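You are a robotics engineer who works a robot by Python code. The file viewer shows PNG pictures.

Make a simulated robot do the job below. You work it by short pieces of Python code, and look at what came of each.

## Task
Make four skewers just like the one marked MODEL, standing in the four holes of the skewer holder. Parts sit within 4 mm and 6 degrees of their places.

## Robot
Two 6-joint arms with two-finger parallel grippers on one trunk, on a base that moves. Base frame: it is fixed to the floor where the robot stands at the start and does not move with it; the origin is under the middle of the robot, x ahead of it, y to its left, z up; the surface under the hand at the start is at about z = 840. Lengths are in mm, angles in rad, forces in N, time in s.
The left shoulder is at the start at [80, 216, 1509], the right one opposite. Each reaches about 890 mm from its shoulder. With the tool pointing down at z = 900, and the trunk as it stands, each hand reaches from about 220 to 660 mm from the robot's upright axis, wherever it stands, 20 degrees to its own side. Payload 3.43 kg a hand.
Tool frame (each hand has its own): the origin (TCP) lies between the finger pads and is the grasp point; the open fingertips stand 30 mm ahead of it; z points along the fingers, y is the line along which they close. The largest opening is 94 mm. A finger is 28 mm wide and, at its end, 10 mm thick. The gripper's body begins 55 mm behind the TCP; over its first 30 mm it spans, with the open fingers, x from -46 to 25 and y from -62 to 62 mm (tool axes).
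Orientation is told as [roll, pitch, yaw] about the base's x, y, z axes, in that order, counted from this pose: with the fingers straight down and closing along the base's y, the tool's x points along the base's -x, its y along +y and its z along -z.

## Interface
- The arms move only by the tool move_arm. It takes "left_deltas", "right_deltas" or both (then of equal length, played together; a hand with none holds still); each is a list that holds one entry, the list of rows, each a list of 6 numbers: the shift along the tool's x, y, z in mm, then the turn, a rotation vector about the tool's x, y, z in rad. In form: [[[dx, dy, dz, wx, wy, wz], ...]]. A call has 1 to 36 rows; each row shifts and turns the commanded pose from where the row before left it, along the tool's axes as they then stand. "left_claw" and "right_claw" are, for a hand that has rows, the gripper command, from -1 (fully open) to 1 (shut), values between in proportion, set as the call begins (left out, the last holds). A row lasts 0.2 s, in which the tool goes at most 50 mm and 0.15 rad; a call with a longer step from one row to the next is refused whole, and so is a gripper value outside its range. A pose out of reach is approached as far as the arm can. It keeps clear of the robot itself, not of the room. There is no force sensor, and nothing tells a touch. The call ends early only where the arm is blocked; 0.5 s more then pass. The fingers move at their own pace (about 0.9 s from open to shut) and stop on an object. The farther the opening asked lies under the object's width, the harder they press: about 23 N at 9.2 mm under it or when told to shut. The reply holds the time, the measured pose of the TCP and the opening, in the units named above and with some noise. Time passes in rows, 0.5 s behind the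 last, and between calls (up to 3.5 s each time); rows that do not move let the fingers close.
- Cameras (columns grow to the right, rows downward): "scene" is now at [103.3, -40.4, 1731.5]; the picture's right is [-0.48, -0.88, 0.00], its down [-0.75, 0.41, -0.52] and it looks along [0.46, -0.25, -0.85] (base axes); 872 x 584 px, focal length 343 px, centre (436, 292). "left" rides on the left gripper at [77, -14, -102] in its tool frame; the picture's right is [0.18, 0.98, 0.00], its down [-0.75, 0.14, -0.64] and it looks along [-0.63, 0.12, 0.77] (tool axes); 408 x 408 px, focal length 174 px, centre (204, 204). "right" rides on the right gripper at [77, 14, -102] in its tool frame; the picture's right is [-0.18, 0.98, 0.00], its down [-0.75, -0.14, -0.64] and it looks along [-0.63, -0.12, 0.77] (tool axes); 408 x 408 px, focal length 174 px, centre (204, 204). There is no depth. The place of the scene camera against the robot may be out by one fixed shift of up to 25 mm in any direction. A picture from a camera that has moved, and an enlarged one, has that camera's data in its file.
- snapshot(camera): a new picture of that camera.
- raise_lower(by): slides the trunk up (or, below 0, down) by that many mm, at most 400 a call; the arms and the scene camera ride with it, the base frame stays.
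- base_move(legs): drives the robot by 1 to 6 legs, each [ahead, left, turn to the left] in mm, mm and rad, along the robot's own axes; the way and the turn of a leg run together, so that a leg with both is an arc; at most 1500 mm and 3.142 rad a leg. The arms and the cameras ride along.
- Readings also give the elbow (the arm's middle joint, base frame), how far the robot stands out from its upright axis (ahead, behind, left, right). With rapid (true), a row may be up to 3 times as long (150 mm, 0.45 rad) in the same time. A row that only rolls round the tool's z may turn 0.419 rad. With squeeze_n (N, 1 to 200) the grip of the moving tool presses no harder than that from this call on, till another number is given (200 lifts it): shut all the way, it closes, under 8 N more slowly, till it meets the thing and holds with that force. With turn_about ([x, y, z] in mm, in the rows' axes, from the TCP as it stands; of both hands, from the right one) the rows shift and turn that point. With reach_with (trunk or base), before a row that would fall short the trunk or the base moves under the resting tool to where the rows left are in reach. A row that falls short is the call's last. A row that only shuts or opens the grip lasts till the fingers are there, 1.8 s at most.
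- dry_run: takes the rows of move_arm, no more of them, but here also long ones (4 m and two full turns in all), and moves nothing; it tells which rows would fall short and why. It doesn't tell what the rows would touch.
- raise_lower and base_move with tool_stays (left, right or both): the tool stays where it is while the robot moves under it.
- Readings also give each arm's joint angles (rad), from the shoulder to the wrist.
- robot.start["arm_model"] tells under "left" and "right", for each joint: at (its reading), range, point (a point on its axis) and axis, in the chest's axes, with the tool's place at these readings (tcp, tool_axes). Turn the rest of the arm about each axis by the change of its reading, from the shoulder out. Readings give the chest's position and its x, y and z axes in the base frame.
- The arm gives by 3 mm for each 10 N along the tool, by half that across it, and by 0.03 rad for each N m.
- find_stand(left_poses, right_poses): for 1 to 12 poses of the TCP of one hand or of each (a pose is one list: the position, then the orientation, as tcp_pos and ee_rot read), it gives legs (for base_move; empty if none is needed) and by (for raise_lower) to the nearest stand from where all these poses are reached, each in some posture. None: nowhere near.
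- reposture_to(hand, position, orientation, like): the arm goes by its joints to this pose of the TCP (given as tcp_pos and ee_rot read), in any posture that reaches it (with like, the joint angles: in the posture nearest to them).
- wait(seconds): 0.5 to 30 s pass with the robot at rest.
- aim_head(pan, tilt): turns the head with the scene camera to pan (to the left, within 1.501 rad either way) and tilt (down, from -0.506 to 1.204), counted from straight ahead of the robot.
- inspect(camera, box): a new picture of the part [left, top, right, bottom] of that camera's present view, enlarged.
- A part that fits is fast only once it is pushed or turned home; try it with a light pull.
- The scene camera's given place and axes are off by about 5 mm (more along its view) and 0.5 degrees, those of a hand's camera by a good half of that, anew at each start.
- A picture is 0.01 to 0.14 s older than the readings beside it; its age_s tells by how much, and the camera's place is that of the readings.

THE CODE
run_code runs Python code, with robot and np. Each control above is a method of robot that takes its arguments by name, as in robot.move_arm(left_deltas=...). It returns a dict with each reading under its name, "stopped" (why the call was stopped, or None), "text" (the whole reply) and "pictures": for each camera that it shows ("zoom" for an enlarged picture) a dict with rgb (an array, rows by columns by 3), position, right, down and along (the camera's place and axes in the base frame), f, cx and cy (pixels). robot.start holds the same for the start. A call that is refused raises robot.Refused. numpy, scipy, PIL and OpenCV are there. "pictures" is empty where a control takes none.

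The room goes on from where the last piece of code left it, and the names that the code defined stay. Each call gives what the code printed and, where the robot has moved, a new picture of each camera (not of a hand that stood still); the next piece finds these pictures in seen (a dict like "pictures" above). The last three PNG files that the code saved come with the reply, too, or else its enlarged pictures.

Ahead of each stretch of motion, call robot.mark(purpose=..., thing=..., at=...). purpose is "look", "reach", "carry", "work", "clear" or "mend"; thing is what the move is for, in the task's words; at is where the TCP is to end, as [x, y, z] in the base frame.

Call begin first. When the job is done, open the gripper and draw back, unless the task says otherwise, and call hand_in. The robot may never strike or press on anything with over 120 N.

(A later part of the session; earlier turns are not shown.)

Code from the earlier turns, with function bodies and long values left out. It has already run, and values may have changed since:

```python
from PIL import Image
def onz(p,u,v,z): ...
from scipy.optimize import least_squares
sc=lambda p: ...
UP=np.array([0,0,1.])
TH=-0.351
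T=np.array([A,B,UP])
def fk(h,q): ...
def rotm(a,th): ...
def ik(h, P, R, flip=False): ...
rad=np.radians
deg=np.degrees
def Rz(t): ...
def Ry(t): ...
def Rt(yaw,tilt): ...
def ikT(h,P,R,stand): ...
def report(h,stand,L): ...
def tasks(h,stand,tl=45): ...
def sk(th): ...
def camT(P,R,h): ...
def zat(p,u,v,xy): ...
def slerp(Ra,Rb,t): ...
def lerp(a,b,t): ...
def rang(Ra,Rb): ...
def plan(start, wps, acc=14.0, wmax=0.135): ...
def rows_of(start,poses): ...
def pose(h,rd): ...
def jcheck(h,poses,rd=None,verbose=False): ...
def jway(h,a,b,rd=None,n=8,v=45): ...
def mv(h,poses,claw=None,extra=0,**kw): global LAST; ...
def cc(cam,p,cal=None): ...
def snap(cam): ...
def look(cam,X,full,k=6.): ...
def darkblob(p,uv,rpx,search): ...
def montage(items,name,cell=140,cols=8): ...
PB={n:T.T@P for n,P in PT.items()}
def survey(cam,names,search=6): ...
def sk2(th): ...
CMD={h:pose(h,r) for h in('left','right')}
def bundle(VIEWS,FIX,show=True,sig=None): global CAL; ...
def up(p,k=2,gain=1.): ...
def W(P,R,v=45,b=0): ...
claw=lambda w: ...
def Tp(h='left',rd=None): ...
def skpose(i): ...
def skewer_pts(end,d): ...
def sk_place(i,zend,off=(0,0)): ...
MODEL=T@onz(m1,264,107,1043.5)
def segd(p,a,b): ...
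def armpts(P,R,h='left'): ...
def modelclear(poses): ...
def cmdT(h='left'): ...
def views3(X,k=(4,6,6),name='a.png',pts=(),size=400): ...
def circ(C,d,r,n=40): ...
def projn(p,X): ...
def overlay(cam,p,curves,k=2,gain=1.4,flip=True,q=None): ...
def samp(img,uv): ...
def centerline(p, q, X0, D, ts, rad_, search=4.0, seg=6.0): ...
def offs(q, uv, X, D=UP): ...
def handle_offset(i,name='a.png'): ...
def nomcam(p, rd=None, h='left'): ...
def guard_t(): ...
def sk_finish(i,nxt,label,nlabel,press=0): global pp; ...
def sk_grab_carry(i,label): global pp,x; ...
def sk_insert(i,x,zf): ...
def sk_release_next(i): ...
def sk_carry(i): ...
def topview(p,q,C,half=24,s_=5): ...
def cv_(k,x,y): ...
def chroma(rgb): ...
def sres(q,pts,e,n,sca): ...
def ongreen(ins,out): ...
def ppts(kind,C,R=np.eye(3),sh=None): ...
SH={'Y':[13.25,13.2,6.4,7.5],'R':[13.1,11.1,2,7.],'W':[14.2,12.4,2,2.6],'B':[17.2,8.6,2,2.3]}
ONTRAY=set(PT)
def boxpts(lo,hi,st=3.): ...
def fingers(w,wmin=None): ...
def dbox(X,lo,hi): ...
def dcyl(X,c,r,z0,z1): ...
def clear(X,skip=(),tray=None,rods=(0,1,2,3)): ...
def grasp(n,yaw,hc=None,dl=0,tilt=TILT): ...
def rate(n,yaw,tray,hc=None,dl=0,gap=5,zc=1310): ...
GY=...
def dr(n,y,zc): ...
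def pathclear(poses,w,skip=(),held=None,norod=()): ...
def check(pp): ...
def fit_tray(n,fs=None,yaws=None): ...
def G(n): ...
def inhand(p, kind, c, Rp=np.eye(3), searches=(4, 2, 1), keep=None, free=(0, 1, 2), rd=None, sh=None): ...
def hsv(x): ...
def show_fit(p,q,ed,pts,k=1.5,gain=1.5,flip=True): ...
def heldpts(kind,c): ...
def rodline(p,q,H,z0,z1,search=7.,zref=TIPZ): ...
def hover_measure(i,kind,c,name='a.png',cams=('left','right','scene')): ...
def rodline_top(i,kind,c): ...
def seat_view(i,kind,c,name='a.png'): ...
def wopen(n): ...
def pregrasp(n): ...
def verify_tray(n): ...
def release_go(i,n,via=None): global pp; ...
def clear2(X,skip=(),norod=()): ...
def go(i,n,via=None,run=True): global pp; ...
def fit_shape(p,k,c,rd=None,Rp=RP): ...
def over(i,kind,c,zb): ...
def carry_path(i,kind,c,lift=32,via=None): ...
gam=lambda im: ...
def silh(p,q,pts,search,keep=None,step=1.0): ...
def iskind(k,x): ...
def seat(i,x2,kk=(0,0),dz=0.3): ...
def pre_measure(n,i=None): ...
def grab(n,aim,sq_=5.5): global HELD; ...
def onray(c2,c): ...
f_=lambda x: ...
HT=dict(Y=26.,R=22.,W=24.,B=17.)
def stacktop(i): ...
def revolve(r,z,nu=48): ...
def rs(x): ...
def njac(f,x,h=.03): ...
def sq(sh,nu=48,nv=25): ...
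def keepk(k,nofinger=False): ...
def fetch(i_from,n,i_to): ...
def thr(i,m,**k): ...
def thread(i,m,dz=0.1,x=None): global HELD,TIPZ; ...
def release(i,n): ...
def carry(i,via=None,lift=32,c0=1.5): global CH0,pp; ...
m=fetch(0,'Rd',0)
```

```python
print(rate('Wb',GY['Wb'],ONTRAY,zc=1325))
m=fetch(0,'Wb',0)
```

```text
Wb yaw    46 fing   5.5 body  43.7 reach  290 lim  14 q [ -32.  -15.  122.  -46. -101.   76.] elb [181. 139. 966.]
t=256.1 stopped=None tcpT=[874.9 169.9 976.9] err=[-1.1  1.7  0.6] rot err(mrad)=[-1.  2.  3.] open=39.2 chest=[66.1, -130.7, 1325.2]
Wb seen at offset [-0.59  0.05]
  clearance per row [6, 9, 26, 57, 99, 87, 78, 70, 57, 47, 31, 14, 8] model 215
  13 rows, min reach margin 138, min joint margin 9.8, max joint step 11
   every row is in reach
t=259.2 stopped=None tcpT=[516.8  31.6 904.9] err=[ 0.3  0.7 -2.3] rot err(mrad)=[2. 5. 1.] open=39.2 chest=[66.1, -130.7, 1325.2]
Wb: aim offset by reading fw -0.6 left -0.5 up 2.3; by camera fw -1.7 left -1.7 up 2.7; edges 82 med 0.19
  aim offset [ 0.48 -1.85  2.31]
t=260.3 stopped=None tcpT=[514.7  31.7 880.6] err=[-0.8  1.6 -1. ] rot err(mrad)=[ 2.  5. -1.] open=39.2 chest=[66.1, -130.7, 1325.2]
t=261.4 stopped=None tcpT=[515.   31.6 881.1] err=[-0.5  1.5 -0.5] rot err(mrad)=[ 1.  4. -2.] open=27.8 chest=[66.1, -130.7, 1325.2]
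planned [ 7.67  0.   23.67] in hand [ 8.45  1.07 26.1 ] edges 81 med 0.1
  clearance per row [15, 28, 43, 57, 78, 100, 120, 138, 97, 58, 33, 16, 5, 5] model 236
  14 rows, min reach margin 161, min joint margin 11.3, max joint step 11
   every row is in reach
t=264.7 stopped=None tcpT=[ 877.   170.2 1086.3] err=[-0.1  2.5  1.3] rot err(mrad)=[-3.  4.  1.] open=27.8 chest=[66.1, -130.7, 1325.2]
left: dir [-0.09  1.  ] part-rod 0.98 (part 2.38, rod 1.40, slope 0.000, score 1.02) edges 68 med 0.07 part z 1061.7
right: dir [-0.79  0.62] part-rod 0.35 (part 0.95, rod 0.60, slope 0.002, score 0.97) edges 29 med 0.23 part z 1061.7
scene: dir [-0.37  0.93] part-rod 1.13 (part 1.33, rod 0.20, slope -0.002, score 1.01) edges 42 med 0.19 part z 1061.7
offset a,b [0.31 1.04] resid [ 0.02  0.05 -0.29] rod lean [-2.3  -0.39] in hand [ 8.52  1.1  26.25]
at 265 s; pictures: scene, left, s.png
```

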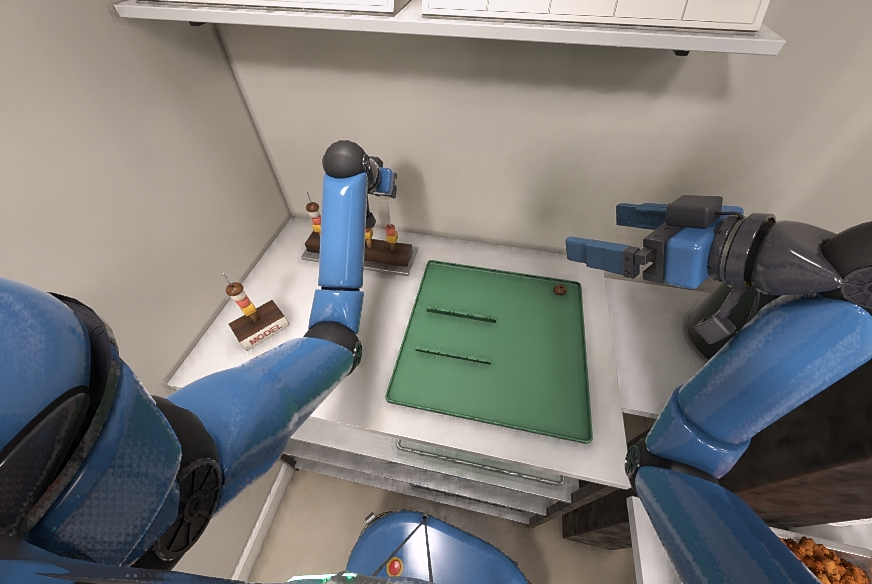

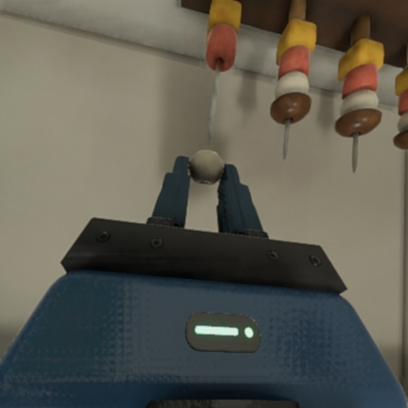

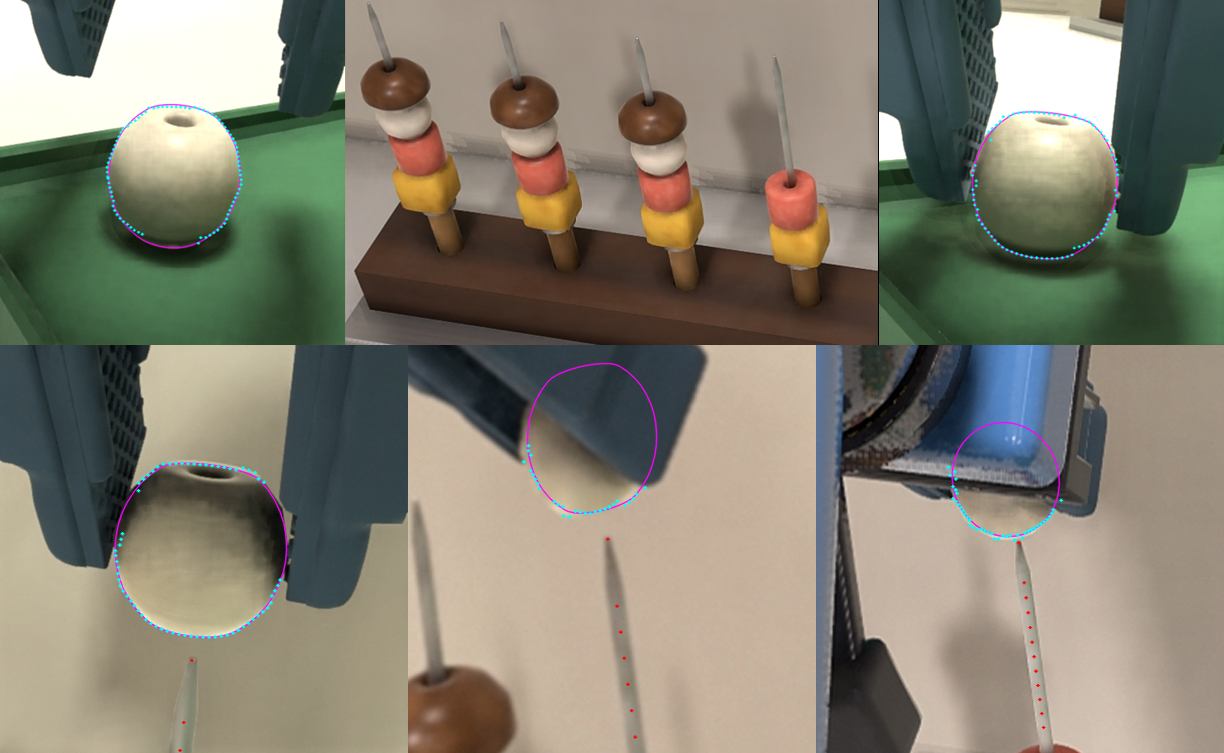

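```python
ok=thr(0,m,dz=-0.5,x=[0,1.04])
```

```text
correct by [-0.11 -0.28]
t=266.6 stopped=None tcpT=[ 875.5  169.  1047.4] err=[-1.5  1.6  0.1] rot err(mrad)=[-3.  5.  2.] open=27.8 chest=[66.1, -130.6, 1325.2]
left: dir [-0.1  1. ] part-rod -0.36 (part 1.19, rod 1.55, slope 0.002, score 0.97) edges 66 med 0.07 part z 1022.8
right: dir [-0.79  0.62] part-rod 0.40 (part 0.90, rod 0.50, slope 0.000, score 0.94) edges 32 med 0.17 part z 1023.1
scene: dir [-0.37  0.93] part-rod 0.50 (part 0.75, rod 0.25, slope 0.000, score 1.02) edges 37 med 0.22 part z 1023.5
offset a,b [-0.95 -0.41] resid [ 0.04  0.09 -0.53] rod lean [1.93 2.1 ] in hand [ 8.57  0.93 26.11]
slip up 0.01
t=268.4 stopped=None tcpT=[ 877.6  168.6 1000.4] err=[-0.1  0.9  0.7] rot err(mrad)=[-1.  1.  4.] open=27.8 chest=[65.9, -130.7, 1325.2]
in hand [ 8.89  0.58 26.4 ] was [ 9.    0.4  25.35]
at 268 s; pictures: scene, left, u.png
```

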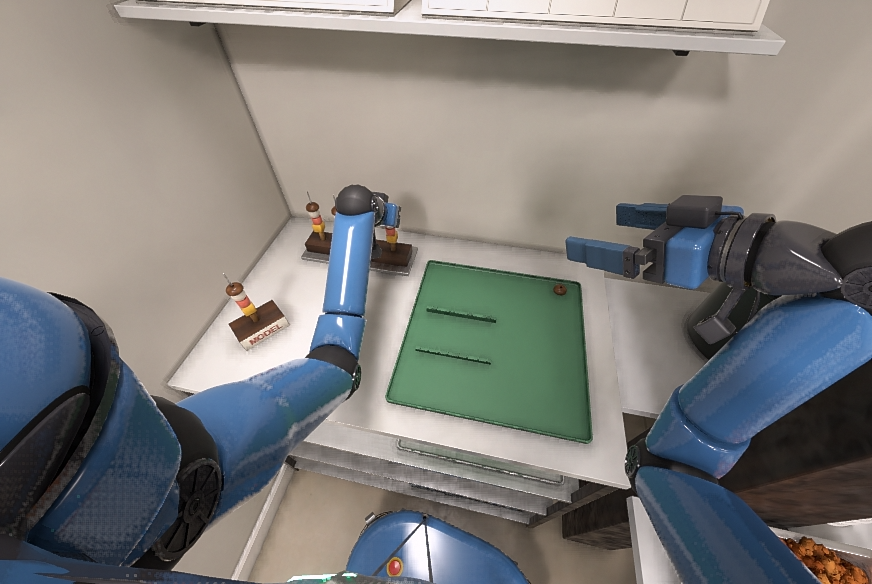

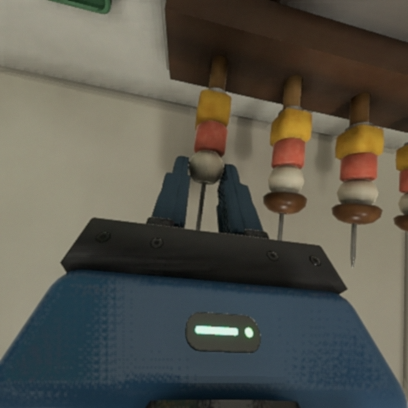

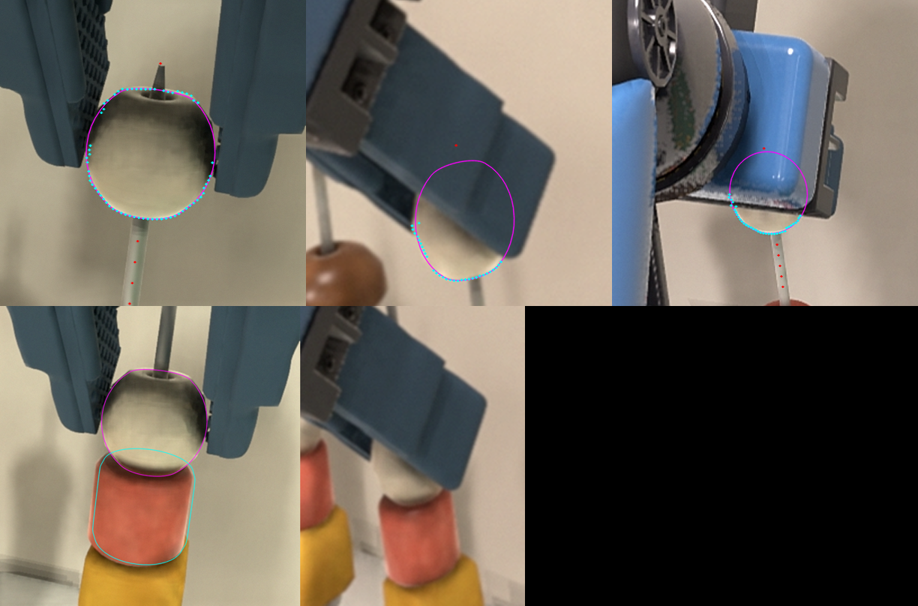

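```python
print(rate('Bd',GY['Bd'],ONTRAY,zc=1325))
m=fetch(0,'Bd',0)
```

```text
Bd yaw   -27 fing  13.0 body  54.1 reach   20 lim  39 q [-23.  44.  41.  -6. -40.   9.] elb [ 459.  -52. 1090.]
t=269.4 stopped=None tcpT=[877.3 169.2 999.2] err=[-0.4  1.4 -0.5] rot err(mrad)=[-2.  3.  2.] open=45.1 chest=[66.0, -130.7, 1325.2]
Bd seen at offset [-0.24  0.2 ]
  clearance per row [7, 9, 20, 17, 46, 84, 105, 98, 89, 80, 71, 58, 39, 30, 14, 9] model 220
  16 rows, min reach margin 26, min joint margin 36.1, max joint step 9
   every row is in reach
t=272.9 stopped=None tcpT=[ 852.3 -288.2  899.7] err=[-0.2  0.3 -0.6] rot err(mrad)=[5. 3. 5.] open=45.1 chest=[66.2, -130.6, 1325.2]
Bd: aim offset by reading fw 0.5 left -0.3 up 0.7; by camera fw 3.4 left 0.5 up -0.9; edges 58 med 0.11
  aim offset [ 1.5  -0.44  0.03]
t=274.0 stopped=None tcpT=[ 853.6 -287.   876.4] err=[ 1.2  1.  -1.6] rot err(mrad)=[4. 2. 6.] open=45.1 chest=[66.2, -130.8, 1325.2]
t=275.0 stopped=None tcpT=[ 853.9 -287.2  876.3] err=[ 1.4  0.8 -1.7] rot err(mrad)=[3. 1. 4.] open=34.6 chest=[66.0, -130.7, 1325.2]
planned [ 9.19  0.   25.19] in hand [ 9.48  0.7  25.18] edges 28 med 0.39
  clearance per row [18, 27, 42, 57, 73, 89, 105, 121, 132, 117, 86, 50, 27, 9, 6, 12] model 236
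  16 rows, min reach margin 19, min joint margin 27.4, max joint step 10
   every row is in reach
t=278.7 stopped=None tcpT=[ 877.3  170.5 1078.9] err=[ 0.   2.8 -3.1] rot err(mrad)=[0. 3. 0.] open=34.6 chest=[66.2, -130.7, 1325.2]
left: dir [-0.08  1.  ] part-rod 0.48 (part 2.33, rod 1.85, slope 0.000, score 0.96) edges 60 med 0.05 part z 1055.9
right: dir [-0.79  0.62] part-rod 0.41 (part 1.01, rod 0.60, slope 0.003, score 1.01) edges 34 med 0.04 part z 1056.8
scene: dir [-0.37  0.93] part-rod 0.74 (part 0.79, rod 0.05, slope -0.005, score 1.00) edges 40 med 0.05 part z 1056.3
offset a,b [-0.19  0.49] resid [ 0.02  0.04 -0.22] rod lean [-3.12 -0.69] in hand [ 7.22  0.75 25.28]
at 279 s; pictures: scene, left, s.png
```

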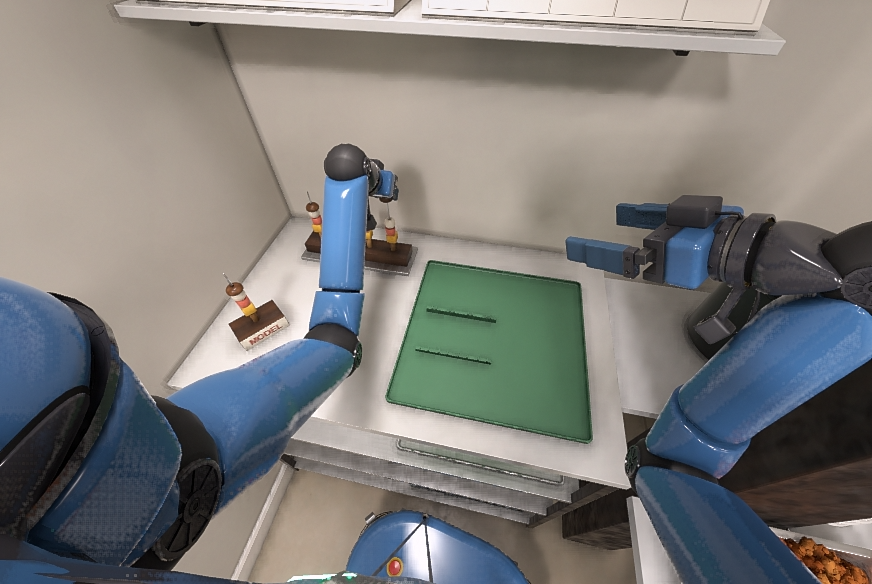

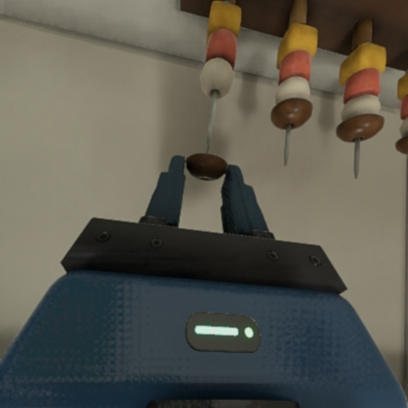

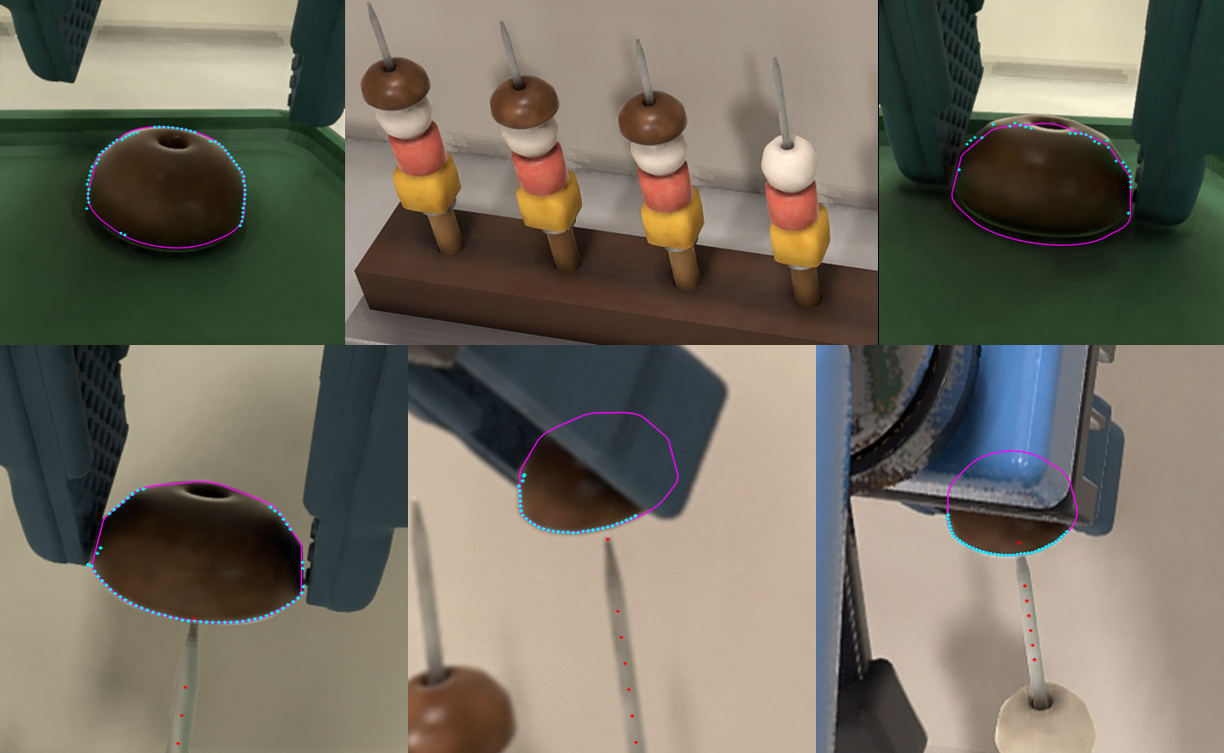

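```python
ETYP=np.array([0,1.8])
ok=thr(0,m,dz=0.3)
```

```text
correct by [ 0.2  -0.08]
t=280.9 stopped=None tcpT=[ 876.1  169.4 1052.5] err=[-1.4  1.8  0.2] rot err(mrad)=[0. 3. 0.] open=34.6 chest=[66.2, -130.7, 1325.2]
left: dir [-0.09  1.  ] part-rod 0.64 (part 1.49, rod 0.85, slope -0.006, score 1.00) edges 60 med 0.05 part z 1029.6
right: dir [-0.79  0.62] part-rod 0.52 (part 1.02, rod 0.50, slope 0.000, score 1.01) edges 35 med 0.09 part z 1030.2
scene: dir [-0.37  0.93] part-rod 0.39 (part 0.69, rod 0.30, slope 0.000, score 0.79) edges 34 med 0.07 part z 1030.1
offset a,b [-0.12  0.61] resid [-0.02 -0.04  0.22] rod lean [-5.76 -6.27] in hand [ 7.21  0.85 25.09]
slip up 0.1
t=282.0 stopped=None tcpT=[ 878.3  168.3 1018.4] err=[ 0.8  1.1 -1.2] rot err(mrad)=[0. 3. 0.] open=34.6 chest=[66.2, -130.7, 1325.2]
in hand [ 8.35  0.78 24.18] was [ 7.6   0.4  24.57]
at 282 s; pictures: scene, left, u.png
```

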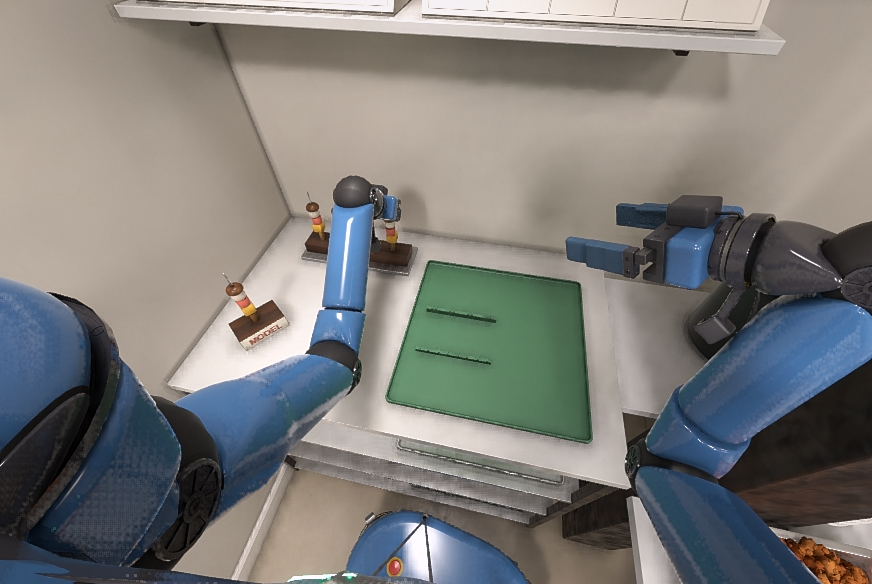

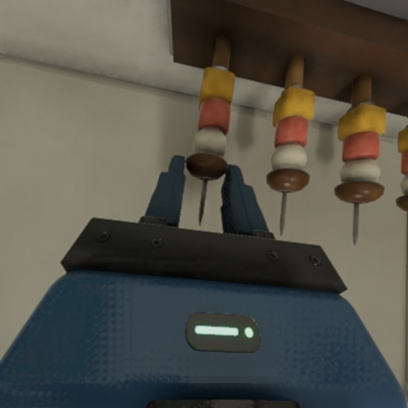

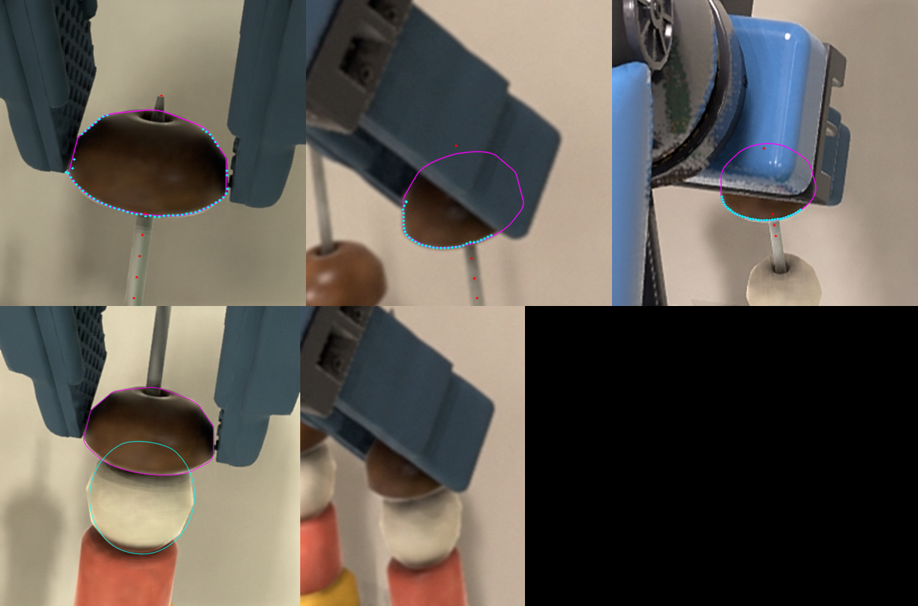

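```python
release(0,None)
P0,R0_=cmdT();Pf=np.array([690,10,985.]);Rf=Rt(25,45)
p1=plan(CMD['left'],[W(P0+[-70,0,12],R0_,25)]);cl=pathclear(p1,45)
robot.mark(purpose='clear',thing='finished skewers',at=(T.T@Pf).tolist())
if check(p1) and cl.min()>1.5:
    mv('left',p1)
    p2=plan(CMD['left'],[W(Pf,Rf,40)]);cl=pathclear(p2,94)
    if check(p2) and cl.min()>10: mv('left',p2,-1)
fs=snap('scene');F={}
F['s']=look('scene',PB['H2']*.5+PB['H1']*.5+[0,0,65],fs,6);F['m']=look('scene',T.T@np.r_[MODEL[:2],940],fs,6)
F['l']=look('left',PB['H2']*.5+PB['H1']*.5+[0,0,75],snap('left'),2.6)
Image.fromarray(F['s']['rgb']).save('a.png');Image.fromarray(F['m']['rgb']).save('b.png')
if F['l'] is not None: Image.fromarray(up(F['l'],1.8,1.4)[::-1,::-1]).save('c.png')
```

```text
t=282.8 stopped=None tcpT=[ 878.5  168.3 1018.9] err=[ 1.   1.2 -0.7] rot err(mrad)=[0. 3. 0.] open=45.5 chest=[66.1, -130.7, 1325.2]
  clearance per row [4, 6, 20, 35, 41] model 225
  5 rows, min reach margin 150, min joint margin 30.8, max joint step 6
   every row is in reach
t=284.3 stopped=None tcpT=[ 807.6  168.1 1031.1] err=[ 0.1  1.  -0.5] rot err(mrad)=[0. 3. 0.] open=45.5 chest=[66.3, -130.7, 1325.2]
  clearance per row [44, 58, 76, 107, 104, 95, 90, 88] model 232
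  8 rows, min reach margin 219, min joint margin 22.5, max joint step 9
   every row is in reach
t=286.4 stopped=None tcpT=[690.4  10.  984.6] err=[ 0.4 -0.  -0.4] rot err(mrad)=[ 2.  2. -1.] open=93.9 chest=[66.1, -130.5, 1325.2]
at 286 s; pictures: scene, left, a.png, b.png, c.png
```

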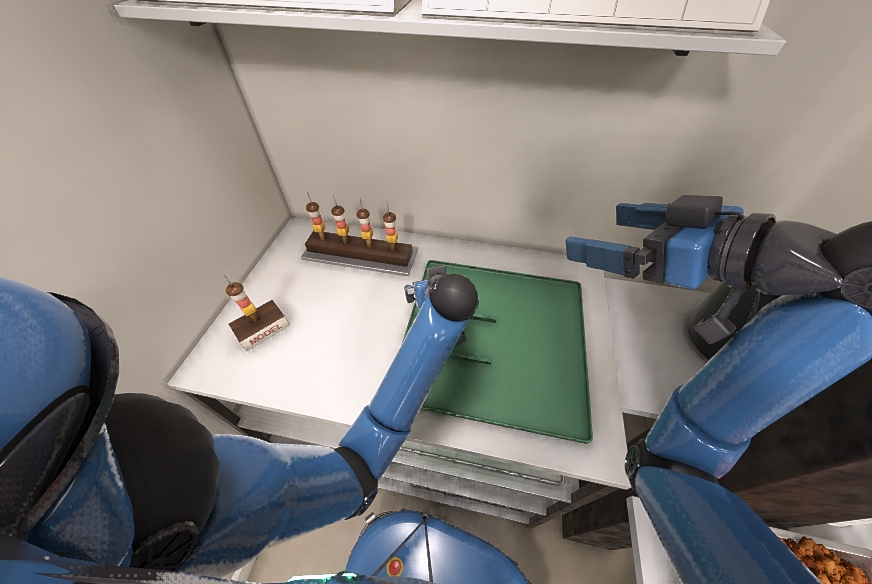

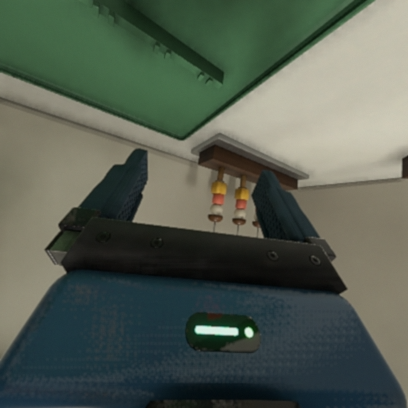

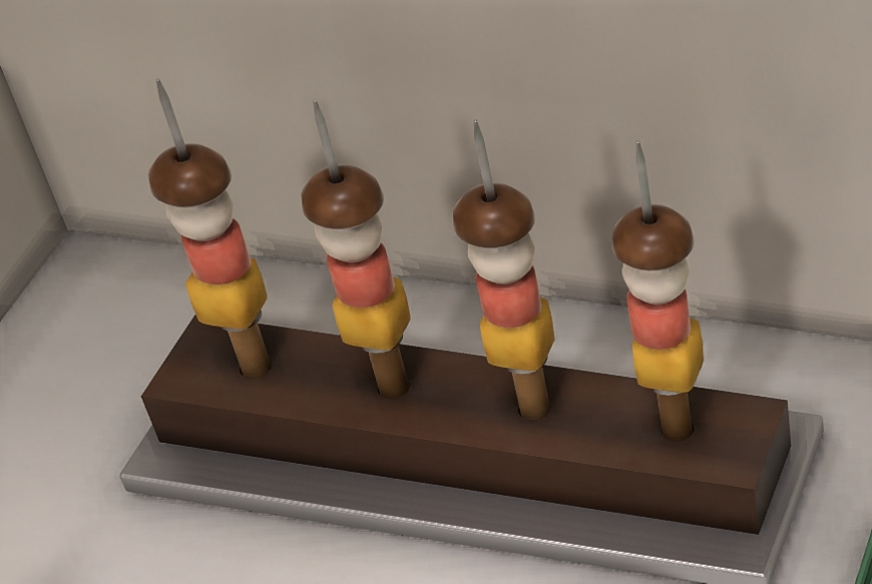

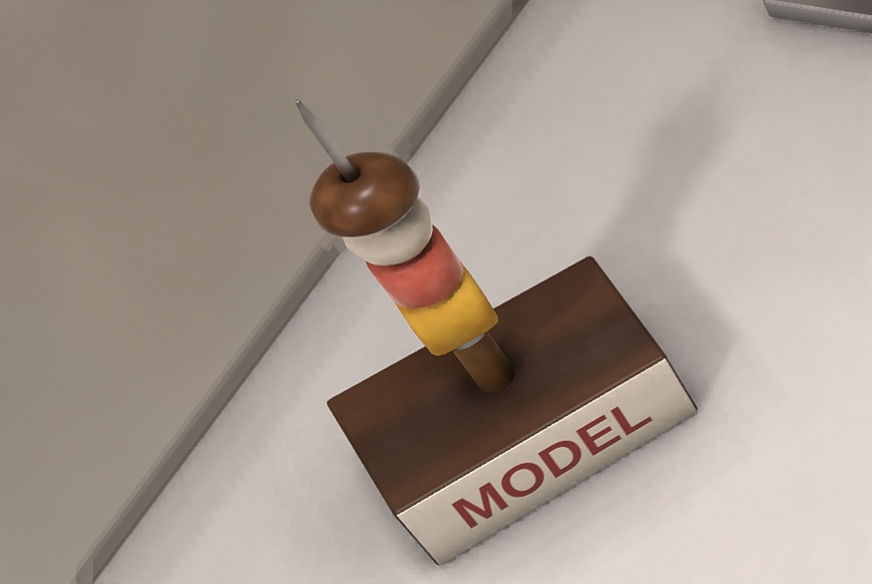

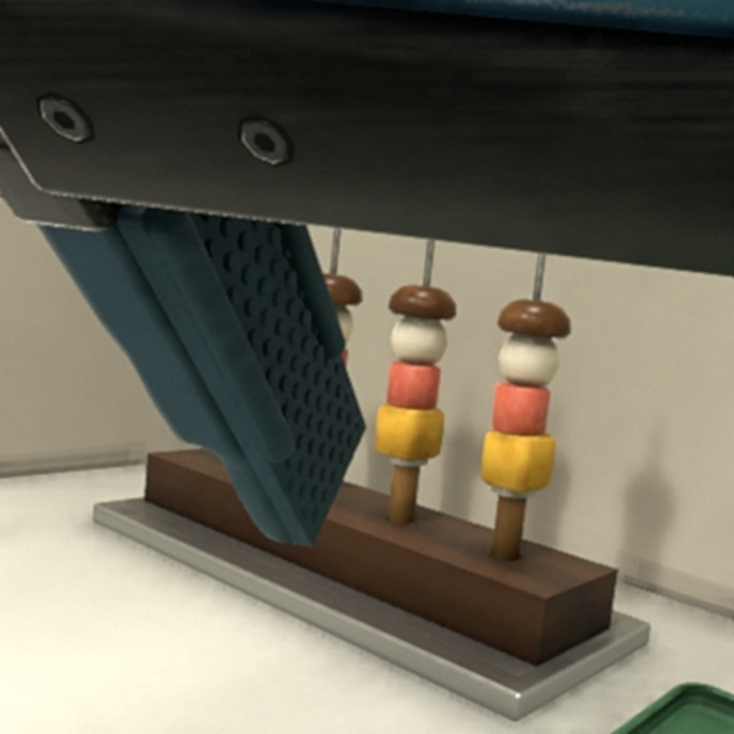

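```python
fr=snap('right');Mb=T.T@np.r_[MODEL[:2],881.6]
F['rm']=look('right',Mb+[0,0,85],fr,6);F['rh']=look('right',PB['H1']*.5+PB['H2']*.5+[0,0,80],fr,4.5)
Image.fromarray(np.hstack([up(F['rm'],1.5,1.3)[::-1,::-1],up(F['rh'],1.5,1.3)[::-1,::-1]])).save('a.png')
def stackfit(p,H,yaw0):
    q=cc('scene',p);out=[];z=916.;w=np.cross(UP,H-q['position']);w/=np.linalg.norm(w);ims=[]
    rl=rodline(p,q,H,1008,1036,zref=1022)
    for k in 'YRWB':
        x=np.array([0,z+SH[k][1],0.]);z+=HT[k]
        f_=lambda x:ppts(k,np.r_[H[:2],x[1]]+x[0]*w,Rz(TH+rad(yaw0)+x[2]))
        for se in(2.5,1.5,1):
            ed=silh(p,q,f_(x),se,keepk(k,False));x0=x.copy()
            x=least_squares(lambda x:np.r_[sres(q,f_(x),*ed)/.2,x[2]/.3],x,loss='cauchy',jac='3-point').x
        out.append(f"{k}: z {x[1]:.1f} side {x[0]:+.1f}"+(f" turn {deg(x[2]):+.1f}" if k=='Y' else ''))
    return '; '.join(out)+f"; rod side {rl['o']:+.1f}"
cs=[T@onz(cc('scene',F['m']),u,v,881.6) for u,v in[(327,403),(592,256),(666,357),(397,515)]];Mc=T.T@np.mean(cs,0);e=cs[2]-cs[3];myaw=deg(np.arctan2(e[1],e[0]))+90
print('model at',T@Mc,'block turn',myaw);print('model',stackfit(F['m'],Mc,myaw))
for i in(3,2,1,0): print('hole',i,stackfit(F['s'],PB[f'H{i}'],0))
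for n,p,uv,H in[('model',F['m'],(297,99),Mc)]+[(i,F['s'],uv,PB[f'H{i}']) for i,uv in zip((3,2,1,0),((158,78),(315,101),(476,120),(638,141)))]: print(n,'tip z',zat(cc('scene',p),*uv,H)[2].round(1))
```

```text
model at [593.79 417.74 881.6 ] block turn 53.64994110107911
model Y: z 930.6 side +0.2 turn -0.1; R: z 955.7 side +0.2; W: z 978.5 side +0.4; B: z 999.4 side +0.5; rod side +0.3
hole 3 Y: z 929.5 side +1.1 turn +0.5; R: z 952.7 side -0.3; W: z 976.3 side +0.9; B: z 996.3 side +0.6; rod side -0.1
hole 2 Y: z 929.1 side +0.1 turn -0.6; R: z 951.5 side +0.3; W: z 975.7 side +0.4; B: z 995.4 side -0.4; rod side -0.3
hole 1 Y: z 929.4 side +0.2 turn +0.2; R: z 952.4 side +0.5; W: z 975.4 side +0.1; B: z 996.9 side +0.4; rod side -0.4
hole 0 Y: z 929.4 side -0.6 turn +1.2; R: z 952.4 side +1.2; W: z 976.2 side +0.1; B: z 996.3 side -0.2; rod side +0.1
model tip z 1044.9
3 tip z 1042.6
2 tip z 1041.3
1 tip z 1042.1
0 tip z 1042.4
at 286 s; pictures: a.png
```

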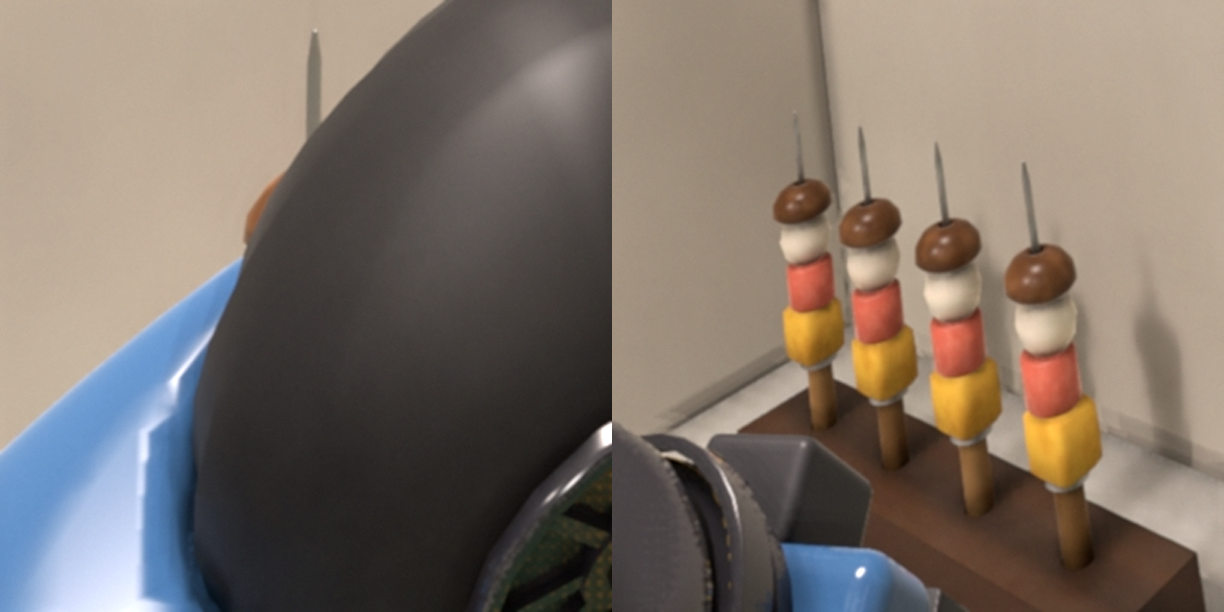

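```python
from PIL import Image
r = robot.snapshot(camera="scene")
p = r["pictures"]["scene"]
Image.fromarray(np.asarray(p["rgb"]).astype(np.uint8)).resize((1744,1168), Image.LANCZOS).save("final_scene.png")
print(r["text"][:1500])
```

```text
taken
at 286 s; pictures: final_scene.png
```

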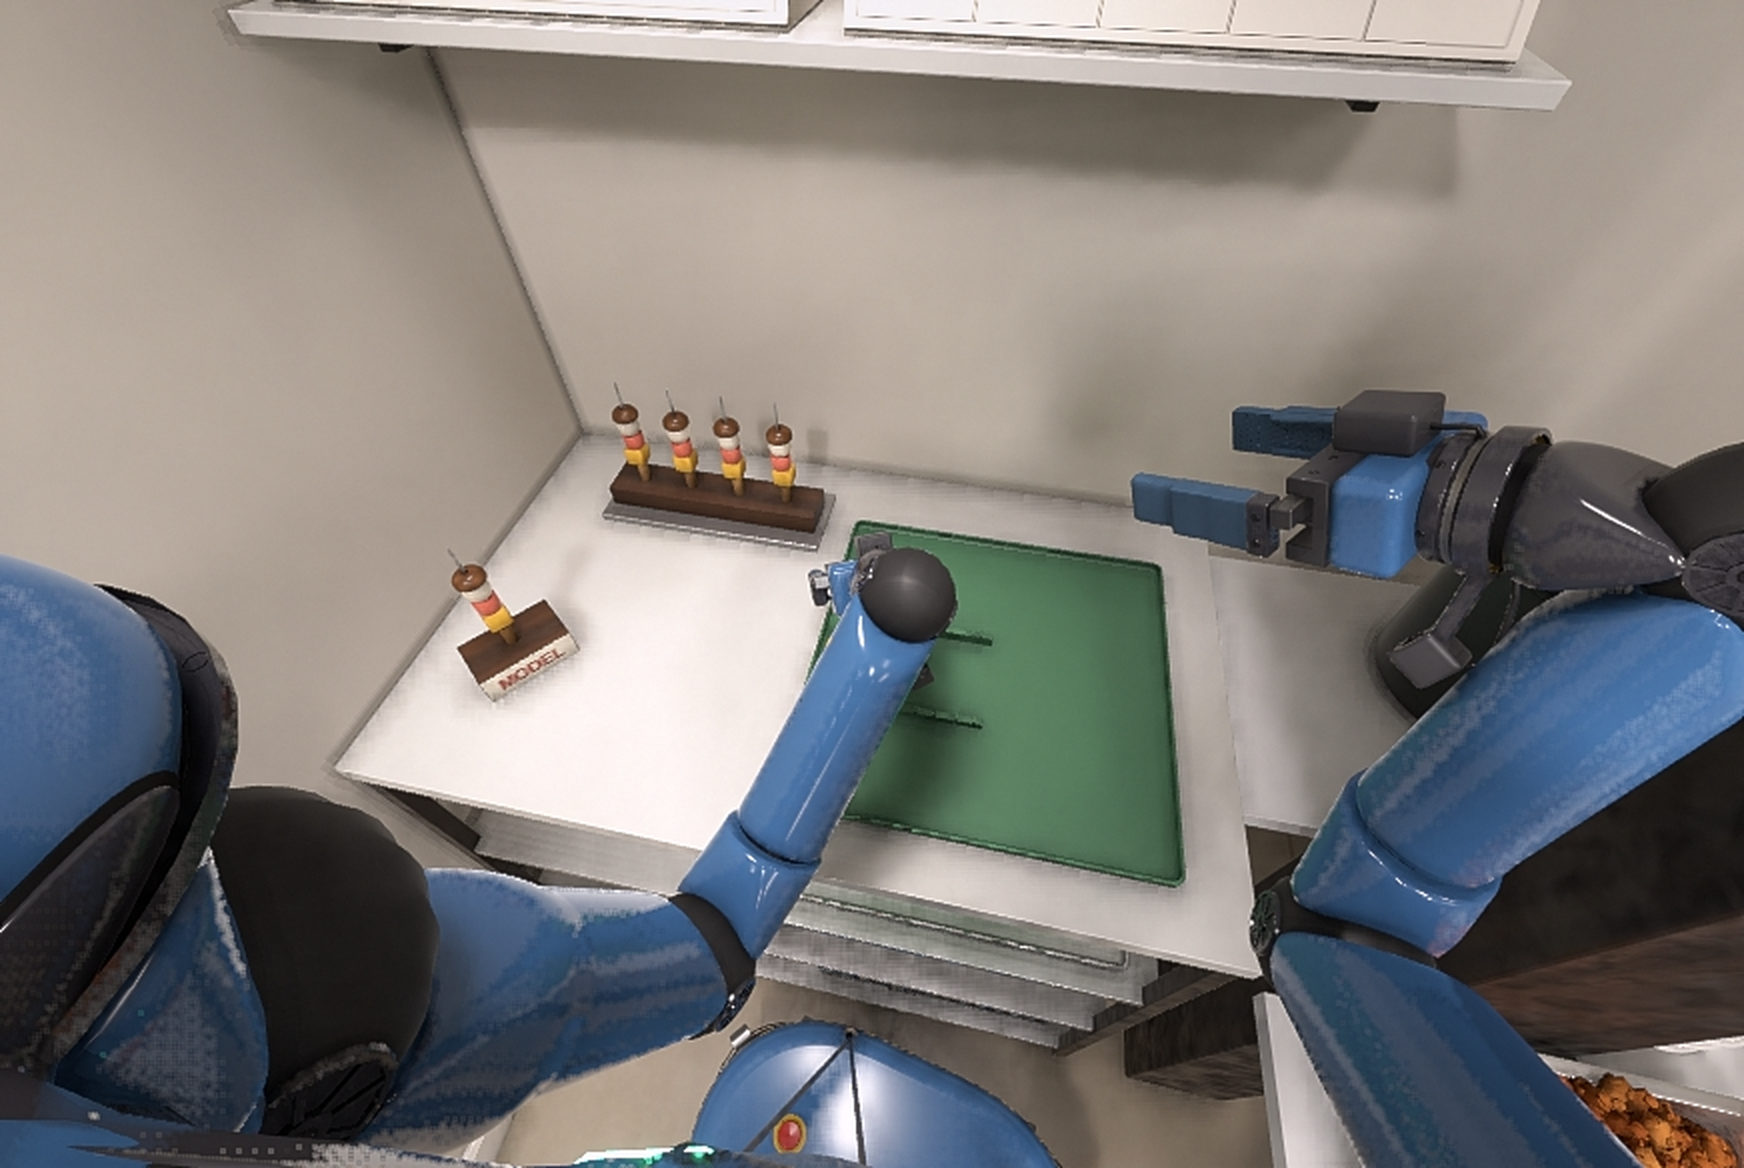

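Request:
hand_in()

```text
Handed in.
```

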